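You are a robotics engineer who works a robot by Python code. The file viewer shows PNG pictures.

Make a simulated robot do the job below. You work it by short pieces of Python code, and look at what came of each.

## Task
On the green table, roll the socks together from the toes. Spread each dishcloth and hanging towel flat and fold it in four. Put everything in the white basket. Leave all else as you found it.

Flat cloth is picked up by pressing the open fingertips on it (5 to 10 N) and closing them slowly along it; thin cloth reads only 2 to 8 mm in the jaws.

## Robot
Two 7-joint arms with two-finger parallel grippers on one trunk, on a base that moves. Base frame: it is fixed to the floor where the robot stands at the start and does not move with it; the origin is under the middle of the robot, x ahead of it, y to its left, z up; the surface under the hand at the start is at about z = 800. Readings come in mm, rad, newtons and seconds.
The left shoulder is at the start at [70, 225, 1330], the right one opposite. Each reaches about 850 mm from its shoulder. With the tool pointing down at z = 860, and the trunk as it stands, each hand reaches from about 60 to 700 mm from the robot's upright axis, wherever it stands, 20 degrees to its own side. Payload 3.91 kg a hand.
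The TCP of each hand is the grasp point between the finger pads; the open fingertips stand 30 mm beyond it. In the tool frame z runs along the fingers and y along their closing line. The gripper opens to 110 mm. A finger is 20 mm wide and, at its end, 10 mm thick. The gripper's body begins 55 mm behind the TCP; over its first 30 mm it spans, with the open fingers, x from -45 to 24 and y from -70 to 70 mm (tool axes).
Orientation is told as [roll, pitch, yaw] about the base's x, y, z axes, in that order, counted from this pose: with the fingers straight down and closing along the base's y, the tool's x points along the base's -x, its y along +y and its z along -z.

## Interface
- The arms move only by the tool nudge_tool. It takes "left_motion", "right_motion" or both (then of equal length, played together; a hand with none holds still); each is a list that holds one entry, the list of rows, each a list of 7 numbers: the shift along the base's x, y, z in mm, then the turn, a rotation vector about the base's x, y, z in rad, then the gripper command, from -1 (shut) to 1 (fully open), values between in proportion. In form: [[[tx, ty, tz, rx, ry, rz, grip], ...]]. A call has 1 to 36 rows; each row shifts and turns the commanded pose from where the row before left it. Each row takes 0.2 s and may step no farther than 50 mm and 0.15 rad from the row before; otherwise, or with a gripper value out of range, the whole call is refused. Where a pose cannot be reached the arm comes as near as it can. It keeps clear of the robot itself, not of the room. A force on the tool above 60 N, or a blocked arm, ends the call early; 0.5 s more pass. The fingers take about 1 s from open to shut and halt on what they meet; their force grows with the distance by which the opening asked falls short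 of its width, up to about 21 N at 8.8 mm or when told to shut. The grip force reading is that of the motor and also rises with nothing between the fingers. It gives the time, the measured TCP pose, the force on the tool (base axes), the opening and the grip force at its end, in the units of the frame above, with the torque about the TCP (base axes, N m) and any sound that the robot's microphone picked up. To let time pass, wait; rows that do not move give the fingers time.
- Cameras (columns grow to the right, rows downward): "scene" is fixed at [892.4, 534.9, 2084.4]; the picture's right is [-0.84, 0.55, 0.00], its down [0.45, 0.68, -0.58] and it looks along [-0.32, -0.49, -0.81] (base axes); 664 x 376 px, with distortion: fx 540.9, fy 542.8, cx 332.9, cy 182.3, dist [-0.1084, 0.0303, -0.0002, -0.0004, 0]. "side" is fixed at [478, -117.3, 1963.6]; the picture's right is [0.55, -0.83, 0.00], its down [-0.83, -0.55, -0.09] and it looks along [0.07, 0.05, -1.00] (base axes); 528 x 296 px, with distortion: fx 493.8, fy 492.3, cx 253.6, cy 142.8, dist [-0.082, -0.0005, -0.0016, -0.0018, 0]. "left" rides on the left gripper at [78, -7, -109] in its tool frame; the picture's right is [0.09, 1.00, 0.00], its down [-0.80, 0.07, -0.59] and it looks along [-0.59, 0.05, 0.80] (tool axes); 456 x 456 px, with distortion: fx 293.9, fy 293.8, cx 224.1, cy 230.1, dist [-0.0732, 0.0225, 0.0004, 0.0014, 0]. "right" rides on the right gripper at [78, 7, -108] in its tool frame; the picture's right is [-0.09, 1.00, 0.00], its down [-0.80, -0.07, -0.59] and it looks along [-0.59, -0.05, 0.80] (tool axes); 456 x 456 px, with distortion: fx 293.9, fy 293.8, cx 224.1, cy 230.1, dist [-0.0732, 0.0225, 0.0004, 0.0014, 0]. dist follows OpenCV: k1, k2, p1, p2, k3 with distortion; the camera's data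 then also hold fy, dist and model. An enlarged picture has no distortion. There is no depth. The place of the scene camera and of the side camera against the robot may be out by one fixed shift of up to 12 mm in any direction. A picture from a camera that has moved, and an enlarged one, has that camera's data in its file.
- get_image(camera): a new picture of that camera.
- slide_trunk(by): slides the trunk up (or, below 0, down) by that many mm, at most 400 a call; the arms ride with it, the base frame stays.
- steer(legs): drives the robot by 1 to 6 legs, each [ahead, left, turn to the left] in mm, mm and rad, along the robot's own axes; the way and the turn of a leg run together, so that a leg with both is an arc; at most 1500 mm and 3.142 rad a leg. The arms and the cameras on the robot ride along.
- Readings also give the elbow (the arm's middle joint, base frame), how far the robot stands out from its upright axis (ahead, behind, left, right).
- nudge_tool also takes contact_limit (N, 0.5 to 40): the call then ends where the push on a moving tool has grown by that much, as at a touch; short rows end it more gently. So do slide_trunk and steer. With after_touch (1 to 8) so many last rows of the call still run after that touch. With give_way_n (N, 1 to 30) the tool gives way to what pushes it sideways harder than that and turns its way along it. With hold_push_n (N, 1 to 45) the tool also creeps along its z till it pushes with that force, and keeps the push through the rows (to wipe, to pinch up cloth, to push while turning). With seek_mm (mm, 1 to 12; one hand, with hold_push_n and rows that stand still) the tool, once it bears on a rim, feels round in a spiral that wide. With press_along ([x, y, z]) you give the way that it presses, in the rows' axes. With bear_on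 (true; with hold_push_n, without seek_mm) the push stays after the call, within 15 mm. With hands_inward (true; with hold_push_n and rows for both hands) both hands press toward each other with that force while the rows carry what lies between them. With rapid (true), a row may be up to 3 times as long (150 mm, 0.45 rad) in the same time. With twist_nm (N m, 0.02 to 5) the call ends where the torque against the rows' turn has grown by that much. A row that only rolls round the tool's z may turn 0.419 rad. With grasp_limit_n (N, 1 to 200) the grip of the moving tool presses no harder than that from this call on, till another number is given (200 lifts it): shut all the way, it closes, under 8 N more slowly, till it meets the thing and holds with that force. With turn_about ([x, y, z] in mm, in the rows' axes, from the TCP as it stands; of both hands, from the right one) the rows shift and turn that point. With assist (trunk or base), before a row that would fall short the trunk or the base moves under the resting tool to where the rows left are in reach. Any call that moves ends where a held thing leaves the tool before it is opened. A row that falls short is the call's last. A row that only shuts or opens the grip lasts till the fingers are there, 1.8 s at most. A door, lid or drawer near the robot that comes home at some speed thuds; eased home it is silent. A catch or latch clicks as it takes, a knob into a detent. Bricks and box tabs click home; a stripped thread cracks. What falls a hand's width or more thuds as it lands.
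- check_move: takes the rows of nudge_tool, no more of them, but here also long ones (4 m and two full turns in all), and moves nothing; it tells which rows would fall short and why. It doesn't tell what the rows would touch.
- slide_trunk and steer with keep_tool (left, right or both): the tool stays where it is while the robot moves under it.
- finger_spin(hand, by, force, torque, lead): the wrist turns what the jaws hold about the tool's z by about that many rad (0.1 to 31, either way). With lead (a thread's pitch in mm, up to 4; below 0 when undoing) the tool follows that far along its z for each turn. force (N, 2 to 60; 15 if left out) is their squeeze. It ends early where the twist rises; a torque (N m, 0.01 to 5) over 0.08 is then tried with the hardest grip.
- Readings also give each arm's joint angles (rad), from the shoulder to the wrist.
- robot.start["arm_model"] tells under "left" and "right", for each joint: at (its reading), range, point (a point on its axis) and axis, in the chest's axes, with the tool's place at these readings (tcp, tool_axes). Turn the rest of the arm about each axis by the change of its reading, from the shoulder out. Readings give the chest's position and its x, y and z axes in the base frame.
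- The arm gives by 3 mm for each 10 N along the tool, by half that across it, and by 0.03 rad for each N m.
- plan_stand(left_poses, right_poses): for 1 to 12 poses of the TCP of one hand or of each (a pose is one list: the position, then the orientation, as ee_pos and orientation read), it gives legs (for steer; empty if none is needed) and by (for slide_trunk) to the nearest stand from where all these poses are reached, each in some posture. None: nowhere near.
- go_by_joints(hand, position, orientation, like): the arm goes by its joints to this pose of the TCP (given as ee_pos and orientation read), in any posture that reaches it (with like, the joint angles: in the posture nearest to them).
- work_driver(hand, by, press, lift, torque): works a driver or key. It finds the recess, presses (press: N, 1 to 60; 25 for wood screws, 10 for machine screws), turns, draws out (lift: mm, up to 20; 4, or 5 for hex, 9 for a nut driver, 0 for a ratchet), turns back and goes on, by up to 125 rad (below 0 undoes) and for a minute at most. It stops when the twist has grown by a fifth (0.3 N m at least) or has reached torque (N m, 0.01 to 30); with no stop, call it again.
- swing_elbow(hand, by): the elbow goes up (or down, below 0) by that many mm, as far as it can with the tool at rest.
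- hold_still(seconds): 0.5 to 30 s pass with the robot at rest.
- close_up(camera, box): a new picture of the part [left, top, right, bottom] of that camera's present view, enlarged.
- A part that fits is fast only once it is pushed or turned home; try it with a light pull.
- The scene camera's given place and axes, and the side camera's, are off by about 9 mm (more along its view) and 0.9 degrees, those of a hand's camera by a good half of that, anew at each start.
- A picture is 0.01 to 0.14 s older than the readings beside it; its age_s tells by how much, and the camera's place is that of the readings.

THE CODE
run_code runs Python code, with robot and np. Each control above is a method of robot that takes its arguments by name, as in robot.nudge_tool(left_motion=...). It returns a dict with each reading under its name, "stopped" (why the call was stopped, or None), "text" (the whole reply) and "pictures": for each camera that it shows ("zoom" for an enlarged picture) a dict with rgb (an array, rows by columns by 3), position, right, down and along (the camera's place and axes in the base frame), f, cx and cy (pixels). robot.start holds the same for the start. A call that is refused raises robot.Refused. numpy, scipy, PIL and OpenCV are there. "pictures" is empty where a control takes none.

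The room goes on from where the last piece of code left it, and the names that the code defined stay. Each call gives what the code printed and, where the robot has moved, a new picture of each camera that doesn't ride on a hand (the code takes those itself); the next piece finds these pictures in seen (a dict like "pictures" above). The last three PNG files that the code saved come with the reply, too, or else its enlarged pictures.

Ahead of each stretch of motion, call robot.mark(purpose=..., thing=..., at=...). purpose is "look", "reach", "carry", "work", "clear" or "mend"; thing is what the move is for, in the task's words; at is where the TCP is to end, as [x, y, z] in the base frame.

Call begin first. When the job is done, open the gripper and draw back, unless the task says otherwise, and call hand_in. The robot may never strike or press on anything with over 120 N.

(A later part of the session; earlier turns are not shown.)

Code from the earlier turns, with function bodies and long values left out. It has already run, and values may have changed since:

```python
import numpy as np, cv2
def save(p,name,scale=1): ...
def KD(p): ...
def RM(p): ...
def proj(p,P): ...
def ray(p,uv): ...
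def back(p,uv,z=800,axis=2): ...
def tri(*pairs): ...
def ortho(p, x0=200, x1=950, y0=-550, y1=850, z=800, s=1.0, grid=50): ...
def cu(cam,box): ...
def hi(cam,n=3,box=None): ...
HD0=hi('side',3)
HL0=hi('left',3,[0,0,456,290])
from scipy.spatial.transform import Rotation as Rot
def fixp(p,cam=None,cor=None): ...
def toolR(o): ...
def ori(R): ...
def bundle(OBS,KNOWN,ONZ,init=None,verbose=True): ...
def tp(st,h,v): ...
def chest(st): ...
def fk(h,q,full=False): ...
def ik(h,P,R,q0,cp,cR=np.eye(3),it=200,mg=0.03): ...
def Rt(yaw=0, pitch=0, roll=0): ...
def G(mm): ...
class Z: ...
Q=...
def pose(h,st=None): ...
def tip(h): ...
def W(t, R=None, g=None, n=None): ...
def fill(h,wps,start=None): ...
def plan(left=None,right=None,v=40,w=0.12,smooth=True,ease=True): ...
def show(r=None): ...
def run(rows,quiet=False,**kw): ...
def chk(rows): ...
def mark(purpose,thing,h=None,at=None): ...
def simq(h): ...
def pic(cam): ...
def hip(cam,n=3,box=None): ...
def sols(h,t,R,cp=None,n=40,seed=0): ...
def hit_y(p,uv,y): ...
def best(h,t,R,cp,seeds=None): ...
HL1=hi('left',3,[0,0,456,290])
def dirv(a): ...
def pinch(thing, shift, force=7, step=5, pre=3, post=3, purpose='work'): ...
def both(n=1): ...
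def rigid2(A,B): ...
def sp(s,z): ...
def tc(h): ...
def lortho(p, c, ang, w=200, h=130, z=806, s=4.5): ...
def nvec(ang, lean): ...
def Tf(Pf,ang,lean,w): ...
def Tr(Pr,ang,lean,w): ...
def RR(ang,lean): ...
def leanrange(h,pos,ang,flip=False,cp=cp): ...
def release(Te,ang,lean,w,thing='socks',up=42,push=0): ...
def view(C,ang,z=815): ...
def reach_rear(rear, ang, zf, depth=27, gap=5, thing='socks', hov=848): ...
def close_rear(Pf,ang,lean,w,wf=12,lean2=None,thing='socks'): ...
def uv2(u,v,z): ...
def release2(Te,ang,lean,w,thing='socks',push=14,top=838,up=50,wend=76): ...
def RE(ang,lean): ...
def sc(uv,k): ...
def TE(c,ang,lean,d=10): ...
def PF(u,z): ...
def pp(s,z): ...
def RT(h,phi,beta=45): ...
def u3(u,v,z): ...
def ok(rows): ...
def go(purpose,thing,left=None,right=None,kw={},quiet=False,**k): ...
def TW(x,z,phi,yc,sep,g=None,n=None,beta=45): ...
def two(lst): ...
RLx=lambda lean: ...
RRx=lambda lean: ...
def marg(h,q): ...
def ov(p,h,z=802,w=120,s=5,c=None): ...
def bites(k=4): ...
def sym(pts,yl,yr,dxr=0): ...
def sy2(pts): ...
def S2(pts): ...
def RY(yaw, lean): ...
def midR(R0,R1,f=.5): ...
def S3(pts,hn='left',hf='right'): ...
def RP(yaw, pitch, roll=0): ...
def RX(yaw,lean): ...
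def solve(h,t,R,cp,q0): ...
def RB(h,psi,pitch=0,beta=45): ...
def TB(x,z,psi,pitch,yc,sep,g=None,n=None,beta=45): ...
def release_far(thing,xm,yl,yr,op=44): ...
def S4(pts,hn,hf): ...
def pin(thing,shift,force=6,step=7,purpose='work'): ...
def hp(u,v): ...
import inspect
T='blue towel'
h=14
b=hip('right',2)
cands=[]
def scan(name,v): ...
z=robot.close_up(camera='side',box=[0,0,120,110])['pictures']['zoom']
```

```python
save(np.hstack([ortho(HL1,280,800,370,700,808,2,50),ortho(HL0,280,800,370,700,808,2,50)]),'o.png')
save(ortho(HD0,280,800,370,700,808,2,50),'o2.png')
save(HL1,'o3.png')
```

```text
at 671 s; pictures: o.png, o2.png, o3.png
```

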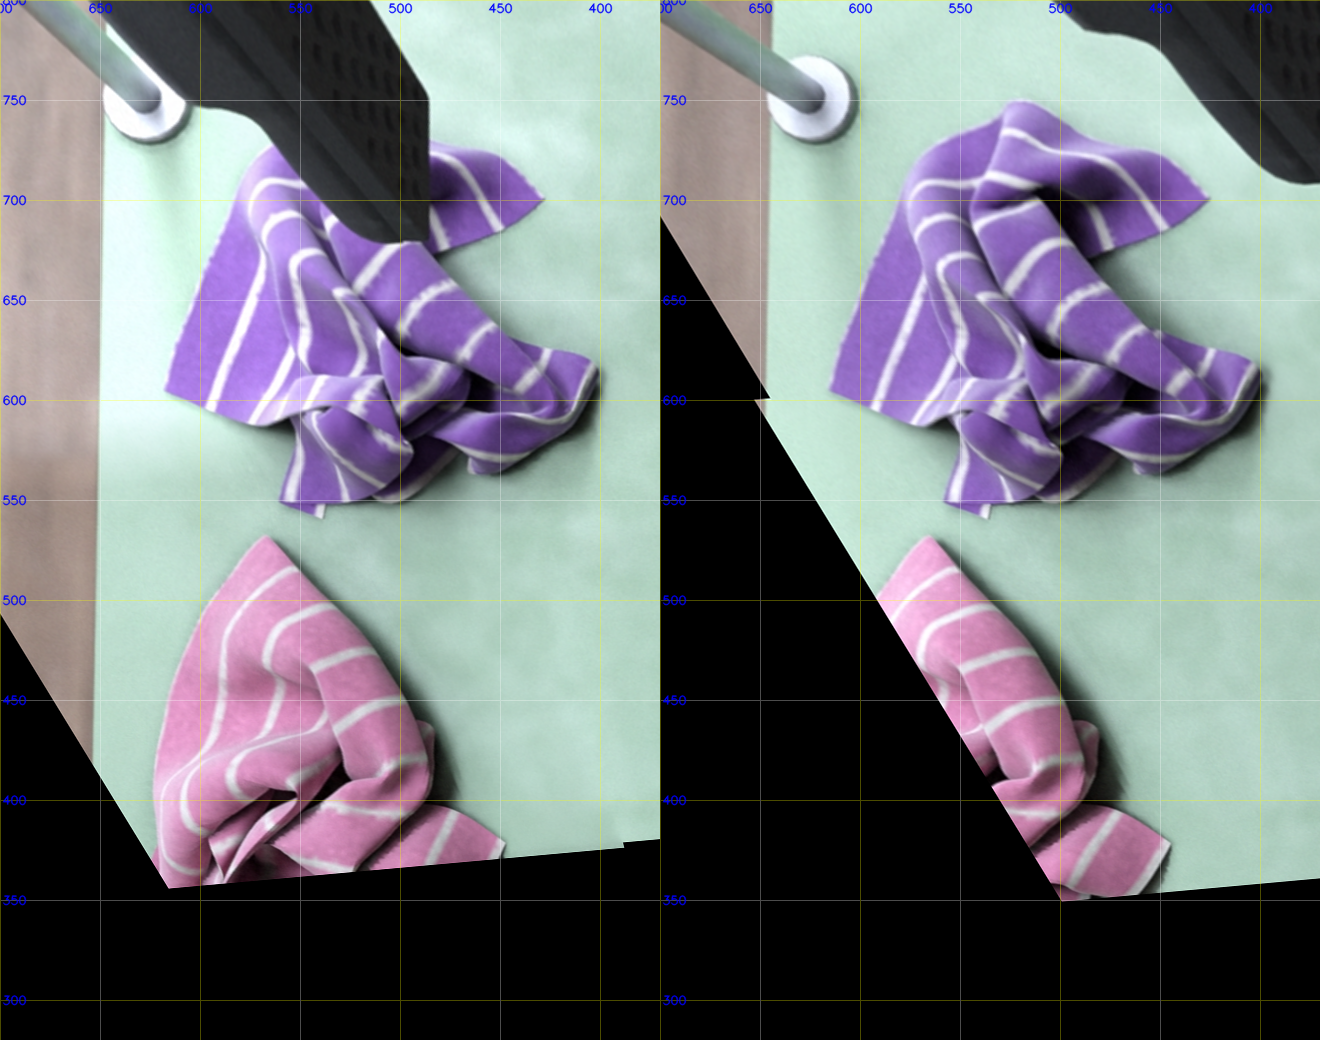

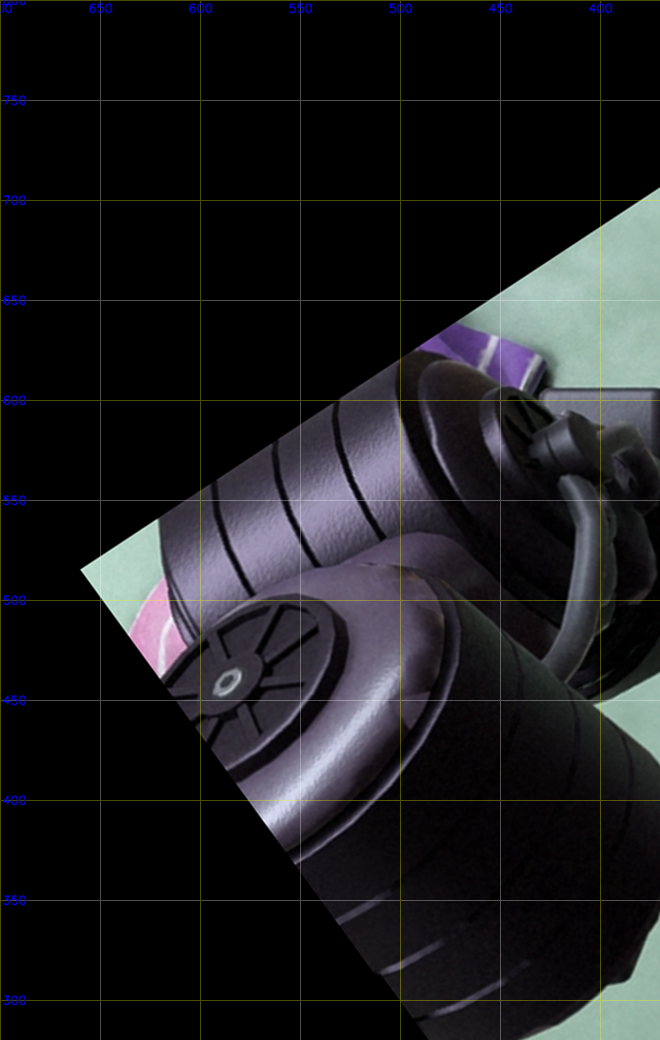

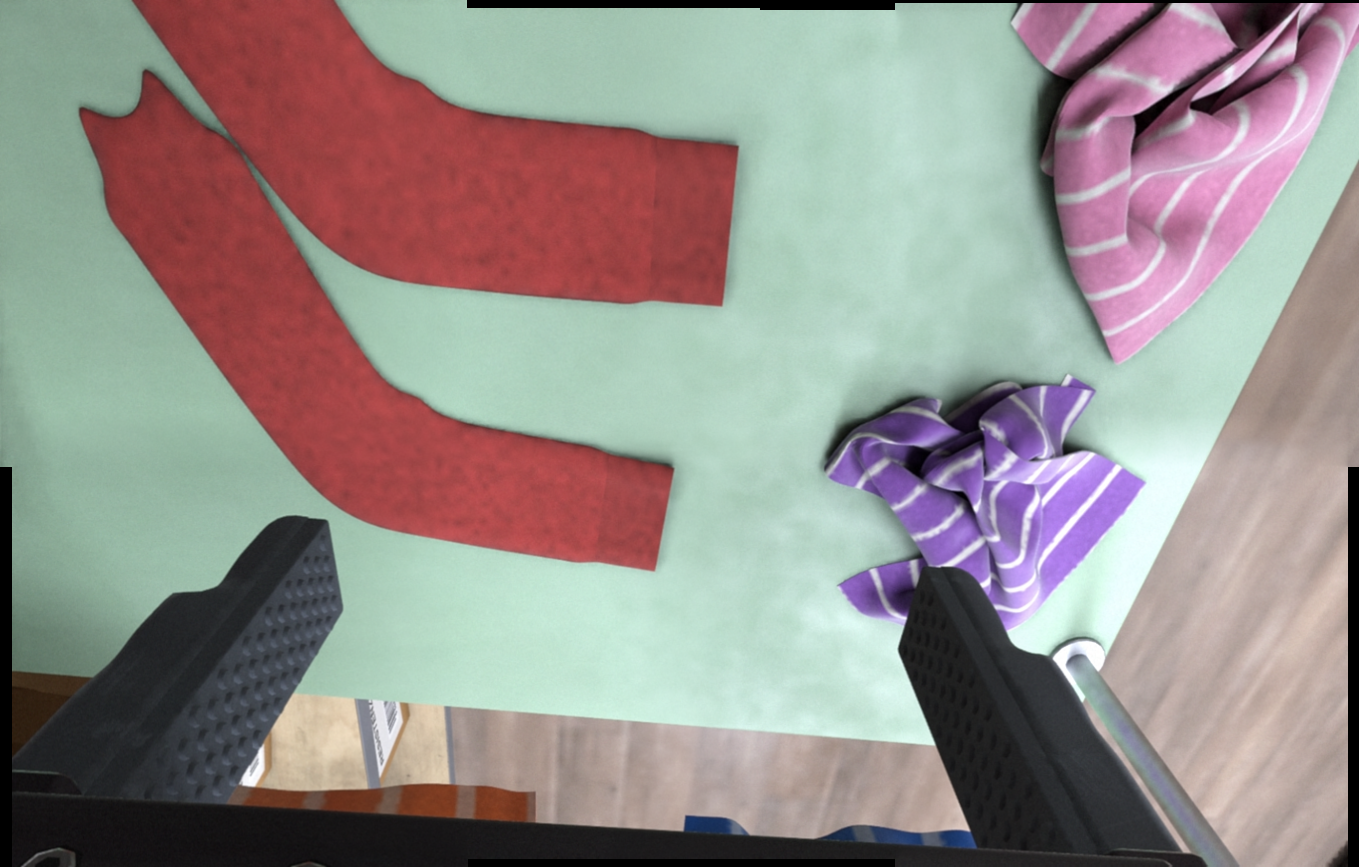

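```python
print([k for k in Q.st.keys()])
print(Q.st['text'][-1500:])
def camfrom(h,t,R,ref):
    P,R0=pose(h);c=dict(ref)
    Pn=np.array(t,float)-R[:,2]*30
    c['position']=Pn+R@R0.T@(np.array(ref['position'])-P)
    for k in ('right','down','along'): c[k]=R@R0.T@np.array(ref[k])
    return c
c=camfrom('right',(341.8,197.5,966.4),RY(180,0),b)
for uv in ((830-784,395),(876-784,430),(790-784,392)):
    print(back(c,hp(*uv),0))
c2=camfrom('right',(341.6,-9.7,822.8),RY(180,-20.3),b)
for uv in ((905-784,425),(830-784,420)):
    print(ray(c2,hp(*uv)))
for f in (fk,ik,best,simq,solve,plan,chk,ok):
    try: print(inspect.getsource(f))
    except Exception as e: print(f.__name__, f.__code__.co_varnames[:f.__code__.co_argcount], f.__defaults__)
```

```text
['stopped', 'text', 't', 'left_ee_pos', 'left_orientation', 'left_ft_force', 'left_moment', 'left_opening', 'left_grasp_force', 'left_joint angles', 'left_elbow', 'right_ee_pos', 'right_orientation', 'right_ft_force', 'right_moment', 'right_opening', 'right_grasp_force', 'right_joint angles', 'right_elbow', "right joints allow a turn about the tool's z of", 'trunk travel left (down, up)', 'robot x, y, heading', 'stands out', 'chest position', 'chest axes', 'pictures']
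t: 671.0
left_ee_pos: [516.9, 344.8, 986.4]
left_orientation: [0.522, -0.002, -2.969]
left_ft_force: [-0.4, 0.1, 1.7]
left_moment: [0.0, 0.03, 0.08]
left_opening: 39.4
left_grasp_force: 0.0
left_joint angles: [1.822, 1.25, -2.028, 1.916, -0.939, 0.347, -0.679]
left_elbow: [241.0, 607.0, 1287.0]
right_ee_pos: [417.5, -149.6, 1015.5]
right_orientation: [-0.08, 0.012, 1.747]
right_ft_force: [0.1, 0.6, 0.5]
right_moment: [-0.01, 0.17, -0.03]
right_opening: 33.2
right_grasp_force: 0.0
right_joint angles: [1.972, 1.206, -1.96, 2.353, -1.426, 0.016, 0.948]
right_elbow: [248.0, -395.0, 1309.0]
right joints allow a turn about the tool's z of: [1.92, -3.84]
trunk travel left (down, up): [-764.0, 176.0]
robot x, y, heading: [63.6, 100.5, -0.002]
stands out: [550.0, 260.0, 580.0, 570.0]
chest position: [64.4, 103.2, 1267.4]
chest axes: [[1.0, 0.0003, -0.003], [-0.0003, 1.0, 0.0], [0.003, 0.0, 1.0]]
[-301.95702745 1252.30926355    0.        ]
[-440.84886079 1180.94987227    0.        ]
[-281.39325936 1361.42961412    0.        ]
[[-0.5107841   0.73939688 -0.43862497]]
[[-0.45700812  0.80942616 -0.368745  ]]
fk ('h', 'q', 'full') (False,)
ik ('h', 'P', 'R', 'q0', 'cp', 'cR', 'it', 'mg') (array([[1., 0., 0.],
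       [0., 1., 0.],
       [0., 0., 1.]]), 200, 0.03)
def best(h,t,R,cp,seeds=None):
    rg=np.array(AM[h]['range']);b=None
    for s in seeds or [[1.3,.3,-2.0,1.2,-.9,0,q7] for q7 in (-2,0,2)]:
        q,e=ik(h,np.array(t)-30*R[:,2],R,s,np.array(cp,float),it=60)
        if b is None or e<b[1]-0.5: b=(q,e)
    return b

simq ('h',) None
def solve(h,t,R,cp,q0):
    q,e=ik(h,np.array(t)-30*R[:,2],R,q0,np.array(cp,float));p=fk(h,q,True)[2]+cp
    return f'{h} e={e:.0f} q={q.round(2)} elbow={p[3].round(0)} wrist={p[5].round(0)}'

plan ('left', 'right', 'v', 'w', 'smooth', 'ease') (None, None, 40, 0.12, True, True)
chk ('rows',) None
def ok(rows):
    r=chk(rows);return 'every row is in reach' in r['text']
at 671 s; pictures: none, as the robot has not moved
```

```python
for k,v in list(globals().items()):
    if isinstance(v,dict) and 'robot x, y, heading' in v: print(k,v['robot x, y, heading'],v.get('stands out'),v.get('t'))
print({k:v for k,v in robot.start.items() if k not in('pictures','arm_model','text')})
import linecache,re
n=0
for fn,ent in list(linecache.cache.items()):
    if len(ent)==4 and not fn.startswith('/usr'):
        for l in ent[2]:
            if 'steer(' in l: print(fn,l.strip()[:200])
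```

```text
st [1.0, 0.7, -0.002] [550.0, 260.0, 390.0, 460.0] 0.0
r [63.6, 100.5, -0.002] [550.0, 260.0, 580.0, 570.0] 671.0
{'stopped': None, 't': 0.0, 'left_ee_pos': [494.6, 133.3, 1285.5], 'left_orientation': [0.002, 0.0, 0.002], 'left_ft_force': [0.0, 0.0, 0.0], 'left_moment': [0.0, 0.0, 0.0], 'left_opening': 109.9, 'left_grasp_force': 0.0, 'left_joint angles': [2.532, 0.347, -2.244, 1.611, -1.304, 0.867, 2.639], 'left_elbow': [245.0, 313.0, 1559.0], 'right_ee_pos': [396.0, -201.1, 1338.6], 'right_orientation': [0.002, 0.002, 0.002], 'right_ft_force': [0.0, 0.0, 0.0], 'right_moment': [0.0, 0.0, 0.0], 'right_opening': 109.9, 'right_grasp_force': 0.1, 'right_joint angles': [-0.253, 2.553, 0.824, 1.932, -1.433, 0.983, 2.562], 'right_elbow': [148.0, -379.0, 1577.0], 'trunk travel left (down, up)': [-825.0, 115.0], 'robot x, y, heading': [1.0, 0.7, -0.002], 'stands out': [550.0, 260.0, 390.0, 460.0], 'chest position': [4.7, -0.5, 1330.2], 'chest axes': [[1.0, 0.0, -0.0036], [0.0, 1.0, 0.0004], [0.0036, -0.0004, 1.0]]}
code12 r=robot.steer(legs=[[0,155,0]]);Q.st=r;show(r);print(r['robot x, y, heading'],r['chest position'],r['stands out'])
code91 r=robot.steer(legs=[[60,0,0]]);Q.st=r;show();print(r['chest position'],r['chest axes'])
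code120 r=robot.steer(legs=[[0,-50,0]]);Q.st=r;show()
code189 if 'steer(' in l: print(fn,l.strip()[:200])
at 671 s; pictures: none, as the robot has not moved
```

```python
z=robot.close_up(camera='scene',box=[140,170,340,376])['pictures']['zoom'];save(z,'z1.png',1.5)
z2=robot.close_up(camera='side',box=[0,120,300,296])['pictures']['zoom'];save(z2,'z2.png',2)
z3=robot.close_up(camera='scene',box=[380,150,664,376])['pictures']['zoom'];save(z3,'z3.png',1.7)
```

```text
at 671 s; pictures: z1.png, z2.png, z3.png
```

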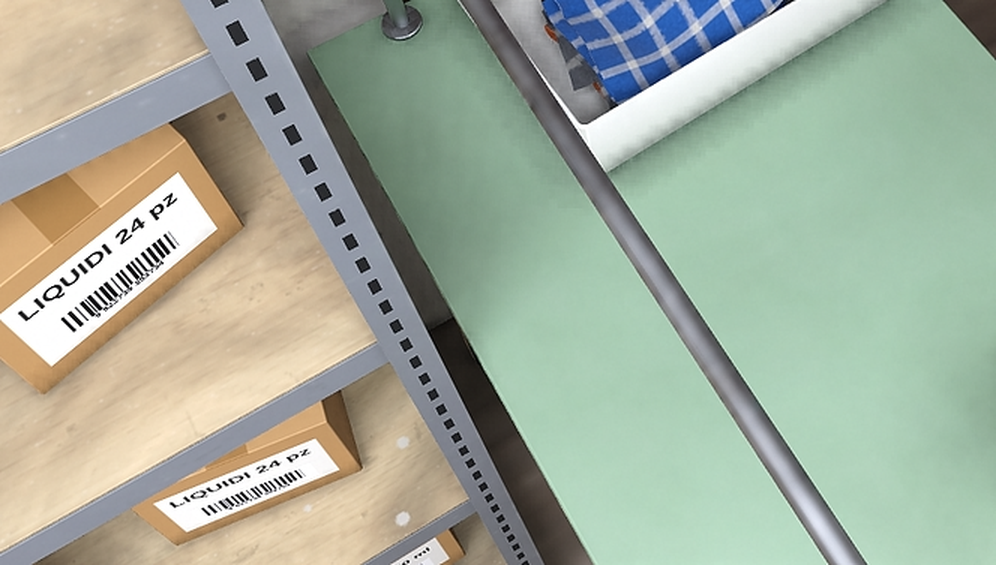

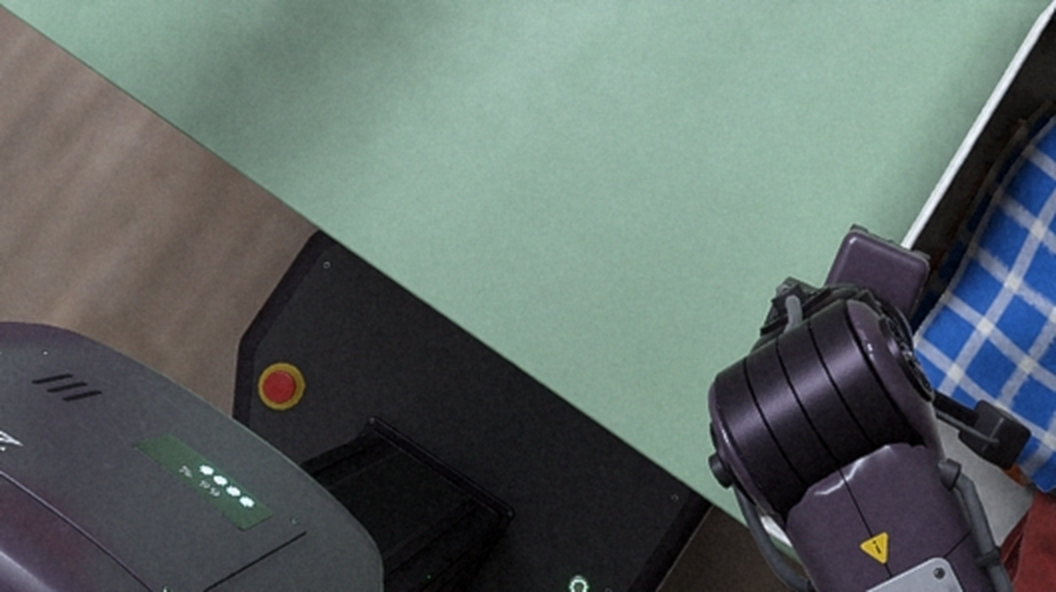

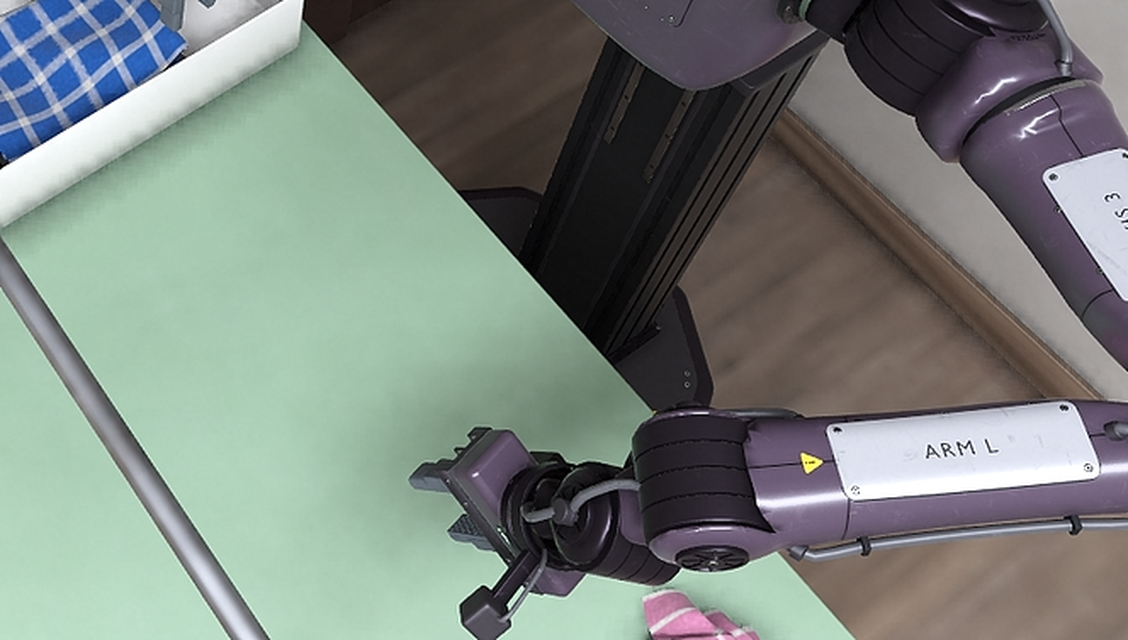

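```python
print('leg',back(z,(466/1.5,342/1.5),0),back(z,(472/1.5,362/1.5),0))
for zz in (150,200,250,300): print(zz,back(z2,(320/2,232/2),zz).round(),back(z2,(710/2,505/2),zz).round(),back(z2,(238/2,345/2),zz).round())
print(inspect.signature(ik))
for by in (250,300,330):
  for cz in (1268,1180):
    cp=np.array([64,by+3,cz])
    out=[]
    for ln in (0,15,25):
        q,e=best('right',(703,455,802),RP(180,ln),cp);out.append(round(e))
    q,e2=best('right',(374,470,802),Rt(135),cp)
    q,e3=best('left',(601,620,802),Rt(225),cp)
    print(by,cz,out,round(e2),round(e3))
```

```text
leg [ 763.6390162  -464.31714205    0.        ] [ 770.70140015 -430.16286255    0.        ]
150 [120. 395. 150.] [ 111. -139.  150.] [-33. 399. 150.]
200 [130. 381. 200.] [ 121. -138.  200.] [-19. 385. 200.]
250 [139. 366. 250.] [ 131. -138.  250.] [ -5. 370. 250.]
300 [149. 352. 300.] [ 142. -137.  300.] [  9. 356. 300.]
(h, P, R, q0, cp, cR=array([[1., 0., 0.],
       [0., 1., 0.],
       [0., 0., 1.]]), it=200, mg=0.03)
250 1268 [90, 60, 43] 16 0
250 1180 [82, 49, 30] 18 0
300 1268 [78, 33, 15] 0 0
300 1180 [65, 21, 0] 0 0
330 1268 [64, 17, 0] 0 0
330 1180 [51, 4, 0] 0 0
at 671 s; pictures: none, as the robot has not moved
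```

```python
T='purple dishcloth'
robot.mark(purpose='reach',thing=T,at=(pose('left')[0]+np.array([37,218,0])).tolist())
t0=Q.st['t']
r=robot.steer(legs=[[37,218,0]]);Q.st=r;show(r);print(r['t']-t0,r['robot x, y, heading'],r['chest position'],r['stands out'])
a,b=both(2)
save(ortho(a,280,800,370,700,805,2,50),'o.png')
```

```text
t 673.2 stopped: None
  L tip [557.  549.7 959.4] rpy [  30.    -0.2 -170.1] F [1.4, -1.9, 3.1] open 39.4 gf 0.0 q [ 1.82  1.25 -2.03  1.92 -0.94  0.35 -0.68] el [278.0, 826.0, 1287.0]
  R tip [457.2  70.1 985.2] rpy [ -4.6   0.7 100.2] F [1.0, -0.9, 0.5] open 33.2 gf 0.0 q [ 1.97  1.21 -1.96  2.35 -1.42  0.01  0.95] el [285.0, -177.0, 1309.0]
2.2000000000000455 [96.8, 321.3, -0.004] [102.1, 323.2, 1267.4] [550.0, 260.0, 580.0, 570.0]
at 673 s; pictures: scene, side, hands.png, o.png
```

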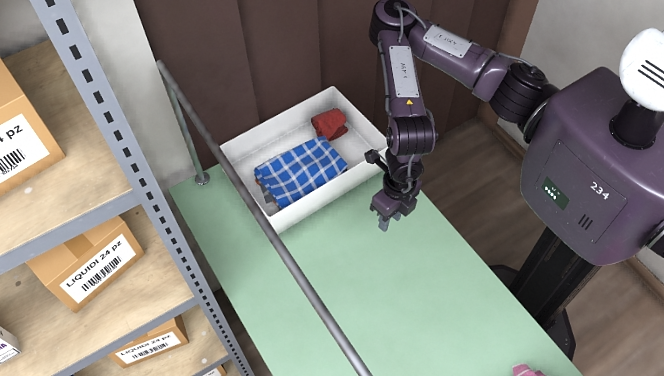

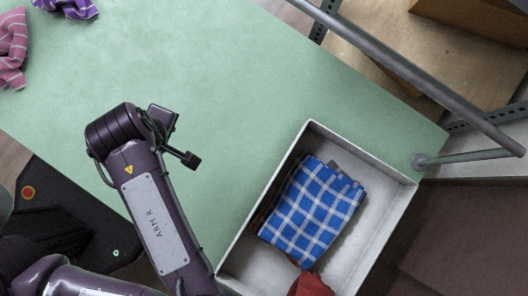

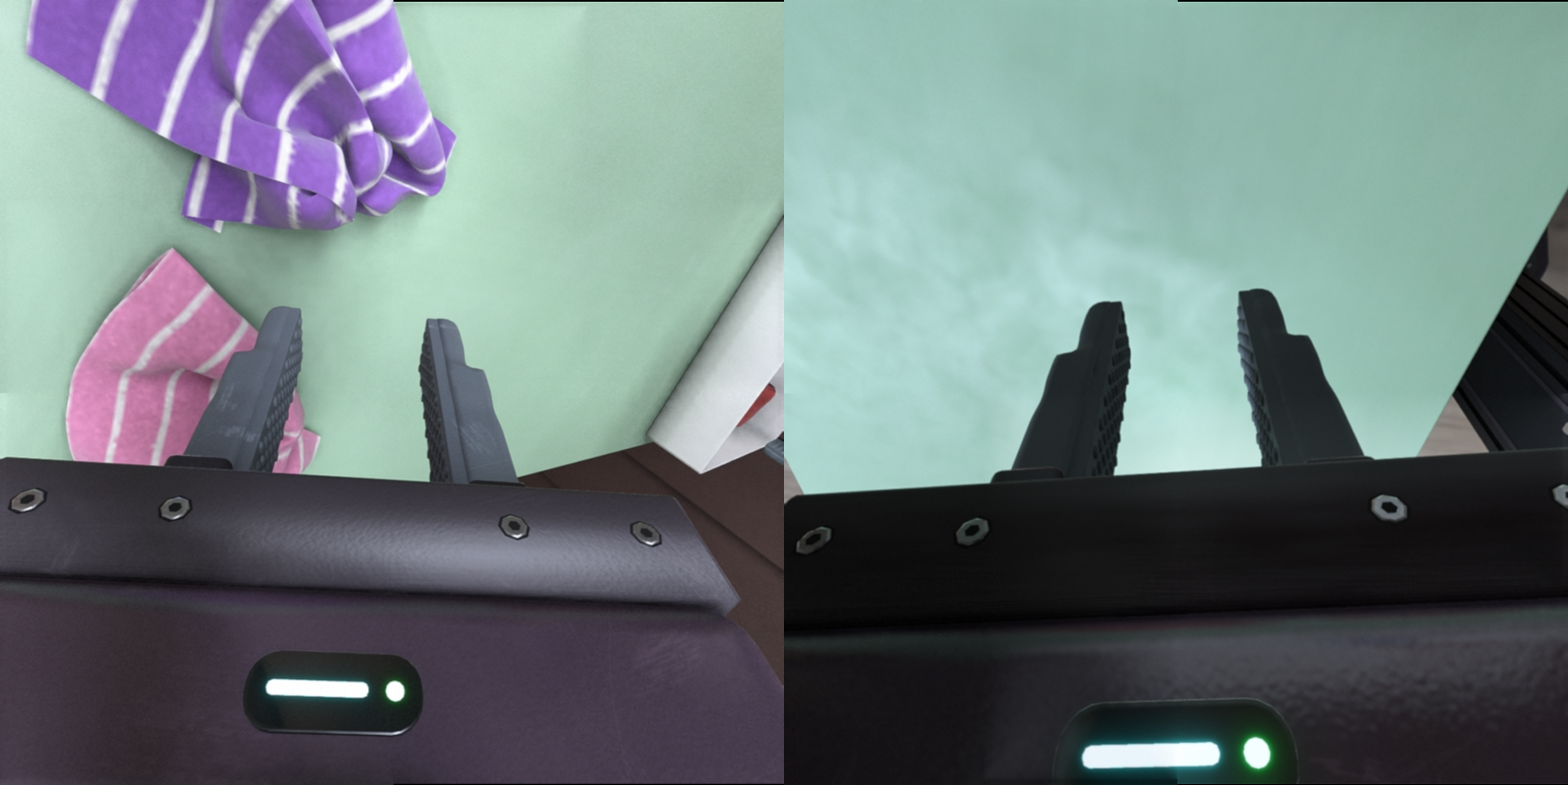

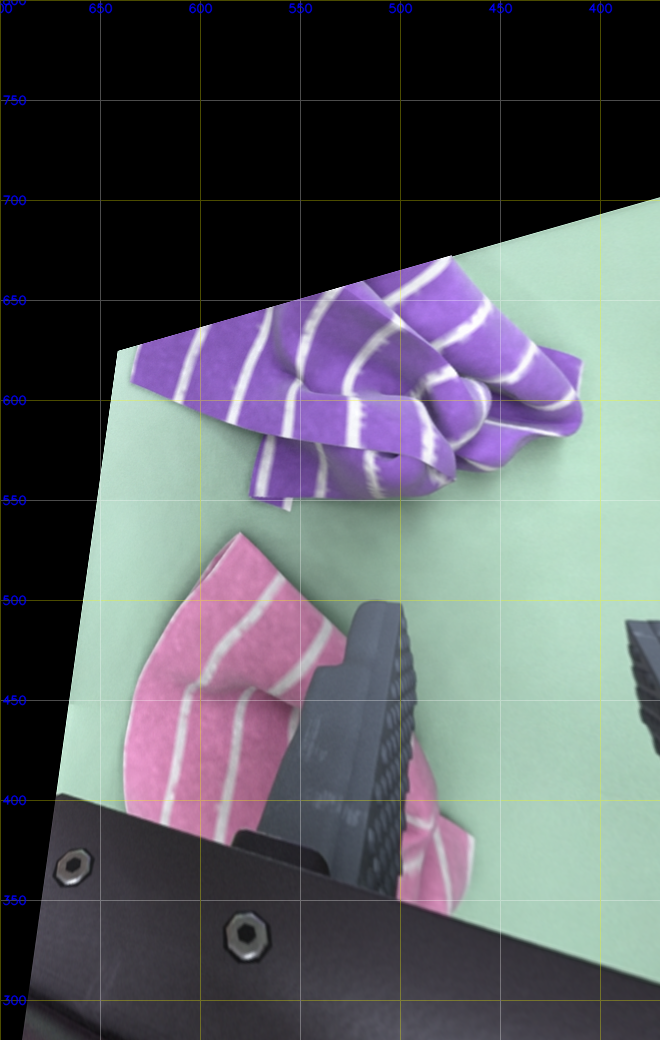

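```python
def RD(yaw,fx=0,fy=0):
    # yaw, then leaned so that the fingers point to (fx,fy) degrees along +x,+y
    v=np.array([fy,-fx,0.]);return Rot.from_rotvec(np.radians(v)).as_matrix()@Rt(yaw,0,0)
print(RD(0,20,0)[:,2].round(2),RD(0,0,20)[:,2].round(2))
def test(L,R):
    rows=plan(L,R,v=48,w=.145,smooth=False,ease=False)
    n=len(next(iter(rows.values())))
    k=int(np.ceil(n/36));out={}
    for h,rw in rows.items():
        rw=np.array(rw);o=[]
        for i in range(0,n,k):
            c=rw[i:i+k];q=Rot.identity()
            for x in c: q=Rot.from_rotvec(x[3:6])*q
            o.append([*c[:,:3].sum(0),*q.as_rotvec(),c[-1,6]])
        out[h]=[[float(y) for y in x] for x in o]
    return chk(out)
for name,yr in (('in',(174,220,270,292,315)),('out',(-6,40,90,112,135))):
    L=[W((601,622,840),RD(205),40),W((601,622,802),RD(205),40),W((610,570,950),RD(150,8,-12)),W((670,370,1100),RD(90,20,-28)),W((520,370,950),RD(68,18,-24)),W((365,370,812),RD(45,15,-18))]
    R=[W((703,455,840),RD(yr[0],12),40),W((703,455,802),RD(yr[0],12),40),W((670,350,950),RD(yr[1],15,12)),W((670,105,1100),RD(yr[2],20,28)),W((520,105,950),RD(yr[3],18,24)),W((365,105,812),RD(yr[4],15,18))]
    r=test(L,R)
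```

```text
[ 0.34  0.   -0.94] [ 0.    0.34 -0.94]
34 rows: right hand would fall short: row 10, 32, 34 (row 10: the arm would meet the robot's body; short by 42.0 mm and 0.105 rad; another posture of the arm reaches the last pose; with assist the robot looks for a place from which the rows are in reach)
19 rows: right hand would fall short: row 7 (row 7: the arm would meet the robot's body; short by 45.0 mm and 0.087 rad; another posture of the arm reaches the last pose; with assist the robot looks for a place from which the rows are in reach)
at 673 s; pictures: scene, side
```

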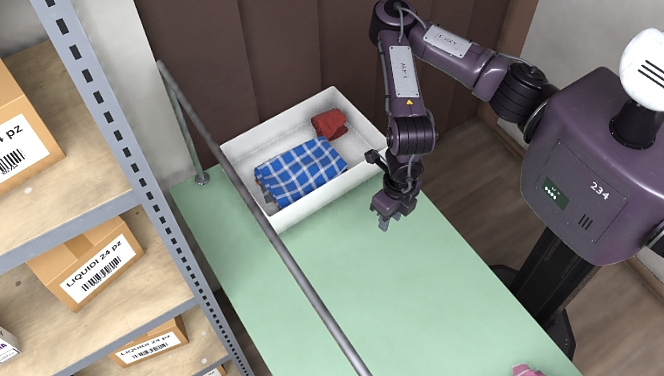

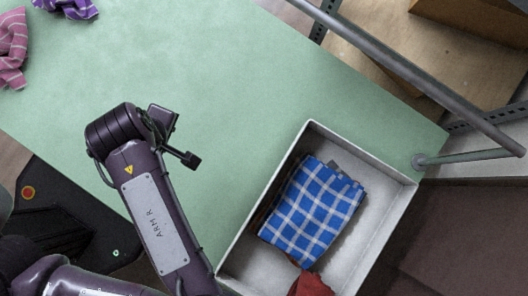

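```python
import io,contextlib
for yw in (-6,174):
  for fx,fy in ((12,0),(18,0),(24,0),(18,8),(30,0)):
    print(yw,fx,fy,end=' ')
    L=[W((601,622,840),RD(205),40),W((601,622,802),RD(205),40)]
    R=[W((703,455,840),RD(yw,fx,fy),40),W((703,455,802),RD(yw,fx,fy),40)]
    r=chk(plan(L,R))
print(solve('right',(703,455,802),RD(-6,18),np.array(Q.st['chest position']),[1.3,.3,-2.0,1.2,-.9,0,2]))
```

```text
-6 12 0 19 rows: right hand would fall short: row 14, 15, 16, 17 (row 14: the arm would meet the robot's body; short by 9.0 mm and 0.052 rad; no clear posture reaches the last pose from here; it does with the base 100.0 mm ahead and 0.0 to the left; it does with the tool turned by [0.314, -0.401, 0.07] rad about the base axes; with assist the robot looks for a place from which the rows are in reach)
-6 18 0 19 rows: right hand would fall short: row 17, 18, 19 (row 17: the arm would meet the robot's body; short by 17.0 mm and 0.105 rad; no clear posture reaches the last pose from here; it does with the base 100.0 mm ahead and 0.0 to the left; it does with the tool turned by [0.157, -0.209, 0.052] rad about the base axes; with assist the robot looks for a place from which the rows are in reach)
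-6 24 0 19 rows: every row is in reach
-6 18 8 19 rows: every row is in reach
-6 30 0 19 rows: every row is in reach
174 12 0 20 rows: right hand would fall short: row 14, 15, 17, 19, 20 (row 14: the arm would meet the robot's body; short by 15.0 mm and 0.052 rad; no clear posture reaches the last pose from here; it does with the base 100.0 mm ahead and 0.0 to the left; it does with the tool turned by [0.314, -0.401, 0.07] rad about the base axes; with assist the robot looks for a place from which the rows are in reach)
174 18 0 20 rows: right hand would fall short: row 16, 17, 19, 20 (row 16: the arm would meet the robot's body; short by 9.0 mm and 0.035 rad; the last pose is in reach with the trunk moved by -150.0 mm; with assist the robot looks for a place from which the rows are in reach)
174 24 0 20 rows: every row is in reach
174 18 8 19 rows: every row is in reach
174 30 0 20 rows: every row is in reach
right e=0 q=[ 0.97 -0.37 -0.92  0.42 -0.63 -1.01  1.59] elbow=[ 400.  222. 1124.] wrist=[ 635.  455. 1011.]
at 673 s; pictures: scene, side
```

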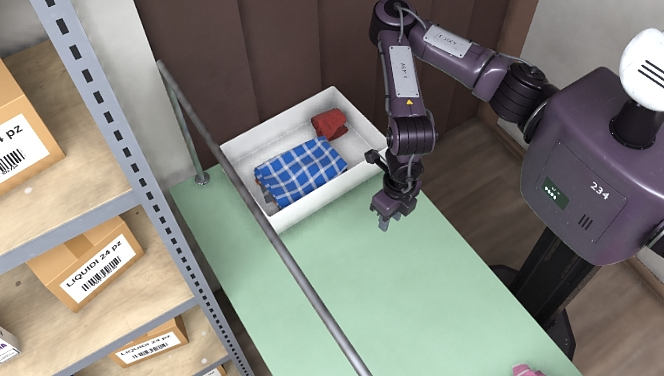

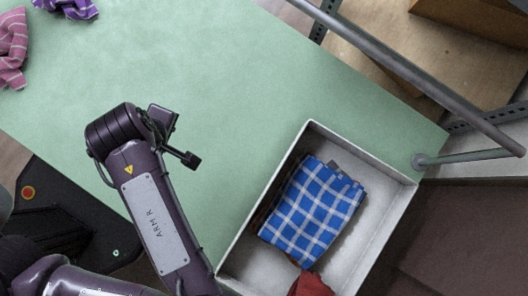

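```python
for yw in (45,225):
    print('pink',yw,end=' ')
    L=[W((520,583,840),RD(270),40),W((520,583,802),RD(270),40)]
    R=[W((400,300,900),RD((100+yw)/2),40),W((372,475,840),RD(yw),40),W((372,475,802),RD(yw),40)]
    r=chk(plan(L,R))
for name,yr in (('out',(0,40,90,112,135)),):
    L=[W((603,622,840),RD(205),40),W((603,622,802),RD(205),40),W((610,570,950),RD(150,8,-12)),W((670,370,1100),RD(90,20,-28)),W((520,370,950),RD(68,18,-24)),W((365,370,812),RD(45,15,-18))]
    R=[W((708,455,840),RD(yr[0],23,1),40),W((708,455,802),RD(yr[0],23,1),40),W((670,350,950),RD(yr[1],20,15)),W((670,105,1100),RD(yr[2],20,35)),W((520,105,950),RD(yr[3],18,28)),W((365,105,812),RD(yr[4],15,22))]
    r=test(L,R)
```

```text
pink 45 Traceback (most recent call last):
  File "code195", line 5, in <module>
    r=chk(plan(L,R))
          ~~~~^^^^^
AssertionError
at 673 s; pictures: none, as the robot has not moved
```

```python
for yw in (45,225):
    print('pink',yw,end=' ')
    L=[W((540,570,900),RD(230),40),W((520,583,840),RD(270),40),W((520,583,802),RD(270),40)]
    R=[W((400,300,900),RD((100+yw)/2),40),W((372,475,840),RD(yw),40),W((372,475,802),RD(yw),40)]
    r=chk(plan(L,R))
for name,yr in (('out',(0,40,90,112,135)),):
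    L=[W((603,622,840),RD(205),40),W((603,622,802),RD(205),40),W((610,570,950),RD(150,8,-12)),W((670,370,1100),RD(90,20,-28)),W((520,370,950),RD(68,18,-24)),W((365,370,812),RD(45,15,-18))]
    R=[W((708,455,840),RD(yr[0],23,1),40),W((708,455,802),RD(yr[0],23,1),40),W((670,350,950),RD(yr[1],20,15)),W((670,105,1100),RD(yr[2],20,35)),W((520,105,950),RD(yr[3],18,28)),W((365,105,812),RD(yr[4],15,22))]
    r=test(L,R)
```

```text
pink 45 15 rows: every row is in reach
pink 225 21 rows: every row is in reach
19 rows: every row is in reach
at 673 s; pictures: scene, side
```

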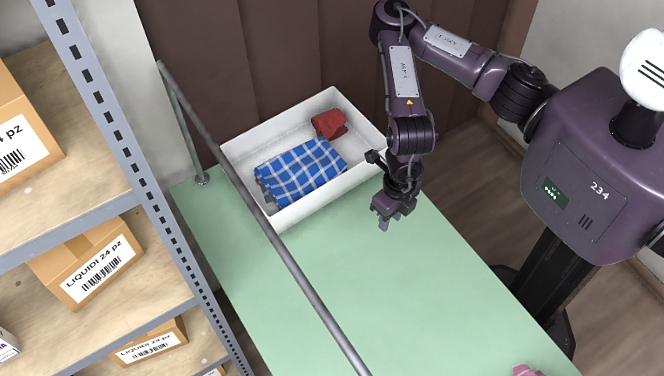

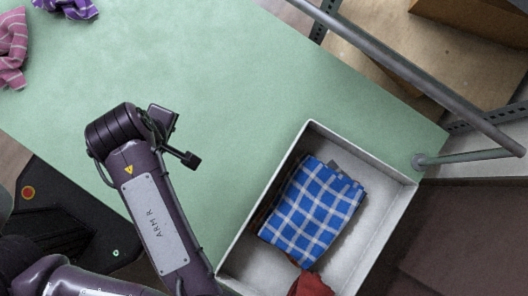

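```python
L=[W((590,600,905),RD(198,0,-12),40),W((613,622,842),RD(205),40,n=4)]
R=[W((630,340,915),RD(30,16,2),40),W((700,452,842),RD(0,23,1),40,n=4)]
r=go('reach',T,left=L,right=R)
a,b=both(2)
save(np.hstack([ov(a,'left',802,160,4),ov(b,'right',802,160,4)]),'ov.png')
```

```text
16 rows: every row is in reach
t 677.5 stopped: None
  L tip [613.  621.5 842.1] rpy [ 1.000e-01 -1.000e-01 -1.551e+02] F [0.7, -0.3, 1.0] open 39.4 gf 0.1 q [ 1.64  0.8  -2.12  1.48 -1.08  0.09 -0.44] el [390.0, 749.0, 1273.0]
  R tip [700.  450.5 841.8] rpy [  0.9 -22.9  -0.3] F [1.5, 0.4, 1.2] open 39.2 gf 0.0 q [ 1.34 -0.32 -1.82  0.67 -1.05 -0.34  2.54] el [438.0, 209.0, 1199.0]
   left joints allow a turn about the tool's z of: [2.618, -3.665] | right joints allow a turn about the tool's z of: [1.745, -0.873]
at 678 s; pictures: scene, side, hands.png, ov.png
```

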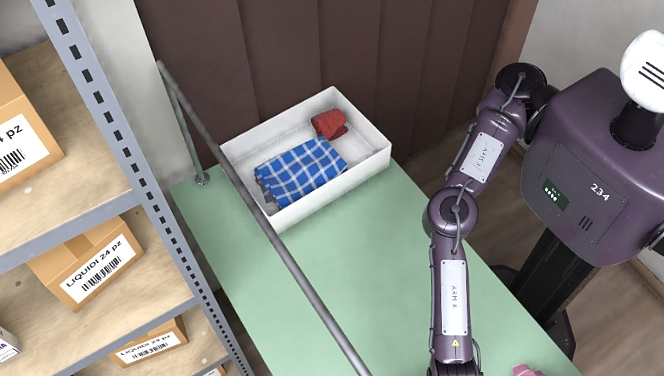

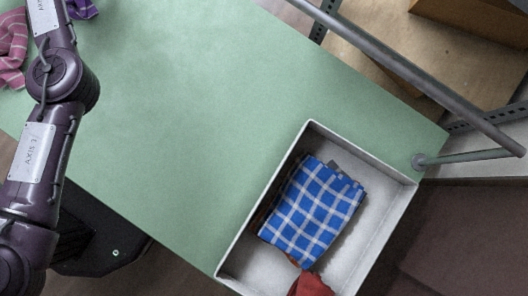

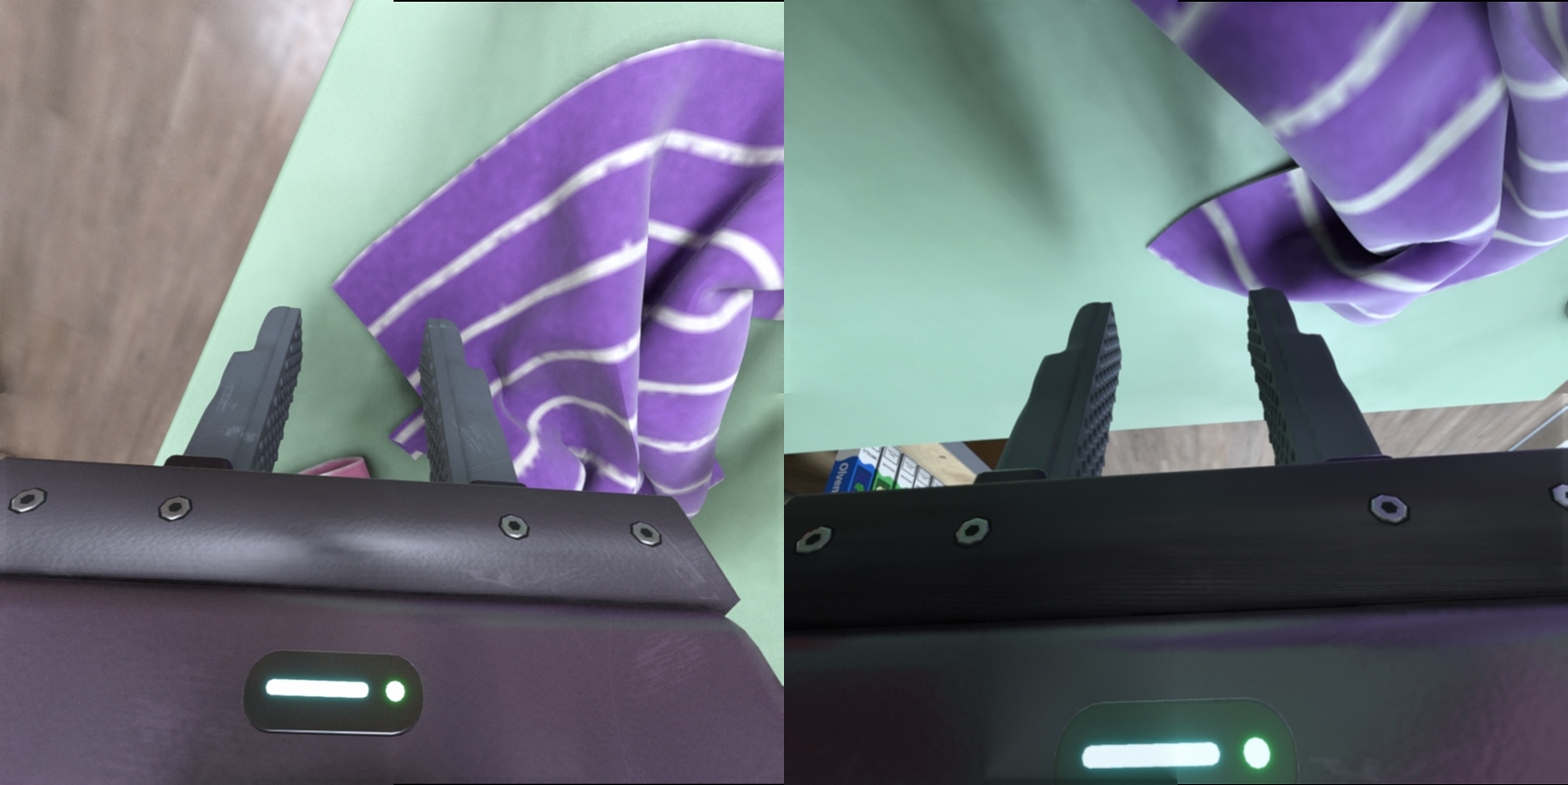

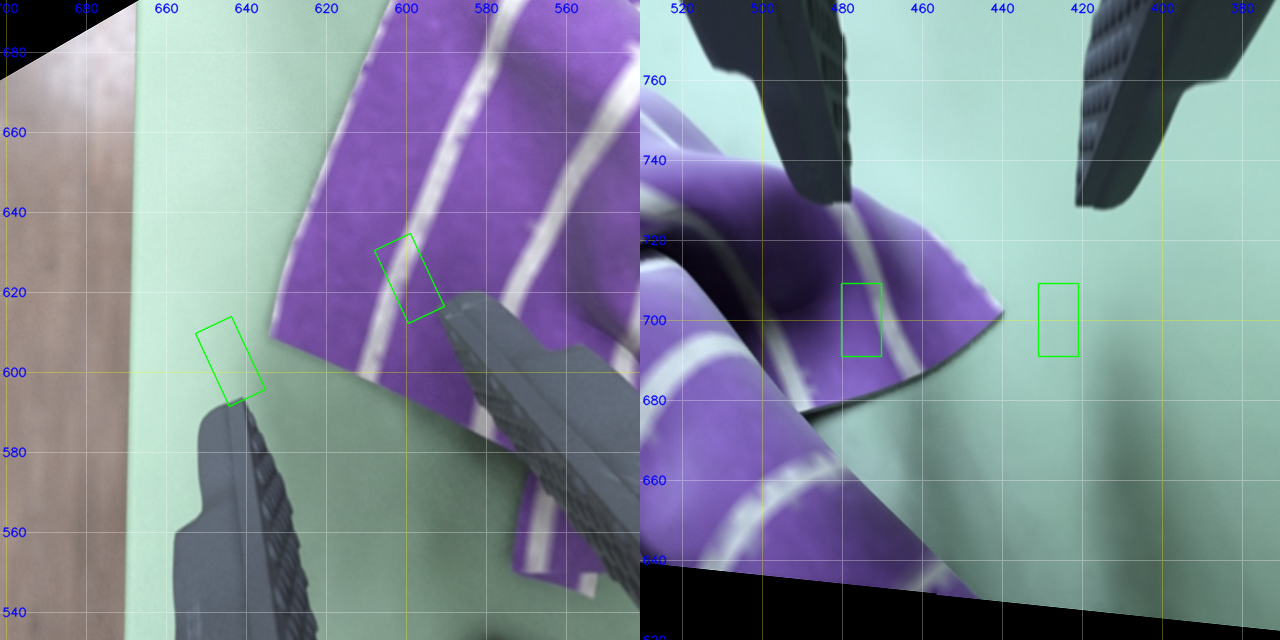

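```python
def pin2(thing,shift,force=6,step=7,purpose='work',**kw):
    op={h:(Q.g[h]+1)*55 for h in shift};n=max(1,int(np.ceil((min(op.values())-14)/step-0.2)));rows={}
    for h,s in shift.items():
        s=np.array(s,float);o=np.r_[np.linspace(op[h],14,n+1),7,0];f=-np.diff(o)/op[h]
        g=[G(x) for x in o[1:n+1]]+[-1,-1]
        rows[h]=[[0,0,0,0,0,0,Q.g[h]]]*2+[[s[0]*f[i],s[1]*f[i],0,0,0,0,g[i]] for i in range(n+2)]+[[0,0,0,0,0,0,-1]]*2
    h=next(iter(shift));mark(purpose,thing,at=pose(h)[0]+np.array(shift[h],float))
    r=run(rows,quiet=True,hold_push_n=force,**kw)
    for _ in range(2):
        print('pinch',[(h,tip(h).round(1),r[h+'_opening'],r[h+'_grasp_force'],r[h+'_ft_force']) for h in shift],r['stopped'])
        if all(r[h+'_grasp_force']>12 for h in shift): break
        r=run({h:[[0,0,.7,0,0,0,-1]]*4 for h in shift},quiet=True)
    return r
r=go('reach',T,left=[W((615,621.5,802),RD(205),40,n=4)],right=[W((708,454,804.5),RD(0,24,0.5),40,n=4)])
a,b=both(2)
save(np.hstack([ov(a,'left',802,100,6),ov(b,'right',802,100,6)]),'ov.png')
```

```text
5 rows: every row is in reach
t 680.4 stopped: None
  L tip [615.  621.7 802.2] rpy [-2.000e-01  1.000e-01 -1.551e+02] F [0.2, -0.2, 2.4] open 39.4 gf 0.0 q [ 1.56  0.74 -2.15  1.4  -0.99  0.08 -0.45] el [400.0, 737.0, 1255.0]
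  R tip [707.2 453.6 804.9] rpy [  0.7 -24.2  -0.2] F [1.4, -1.1, 1.9] open 39.2 gf 0.2 q [ 0.87 -0.25 -1.02  0.7  -0.56 -1.07  1.53] el [394.0, 187.0, 1092.0]
   left joints allow a turn about the tool's z of: [2.618, -3.665] | right joints allow a turn about the tool's z of: [0.349, -1.222]
at 680 s; pictures: scene, side, hands.png, ov.png
```

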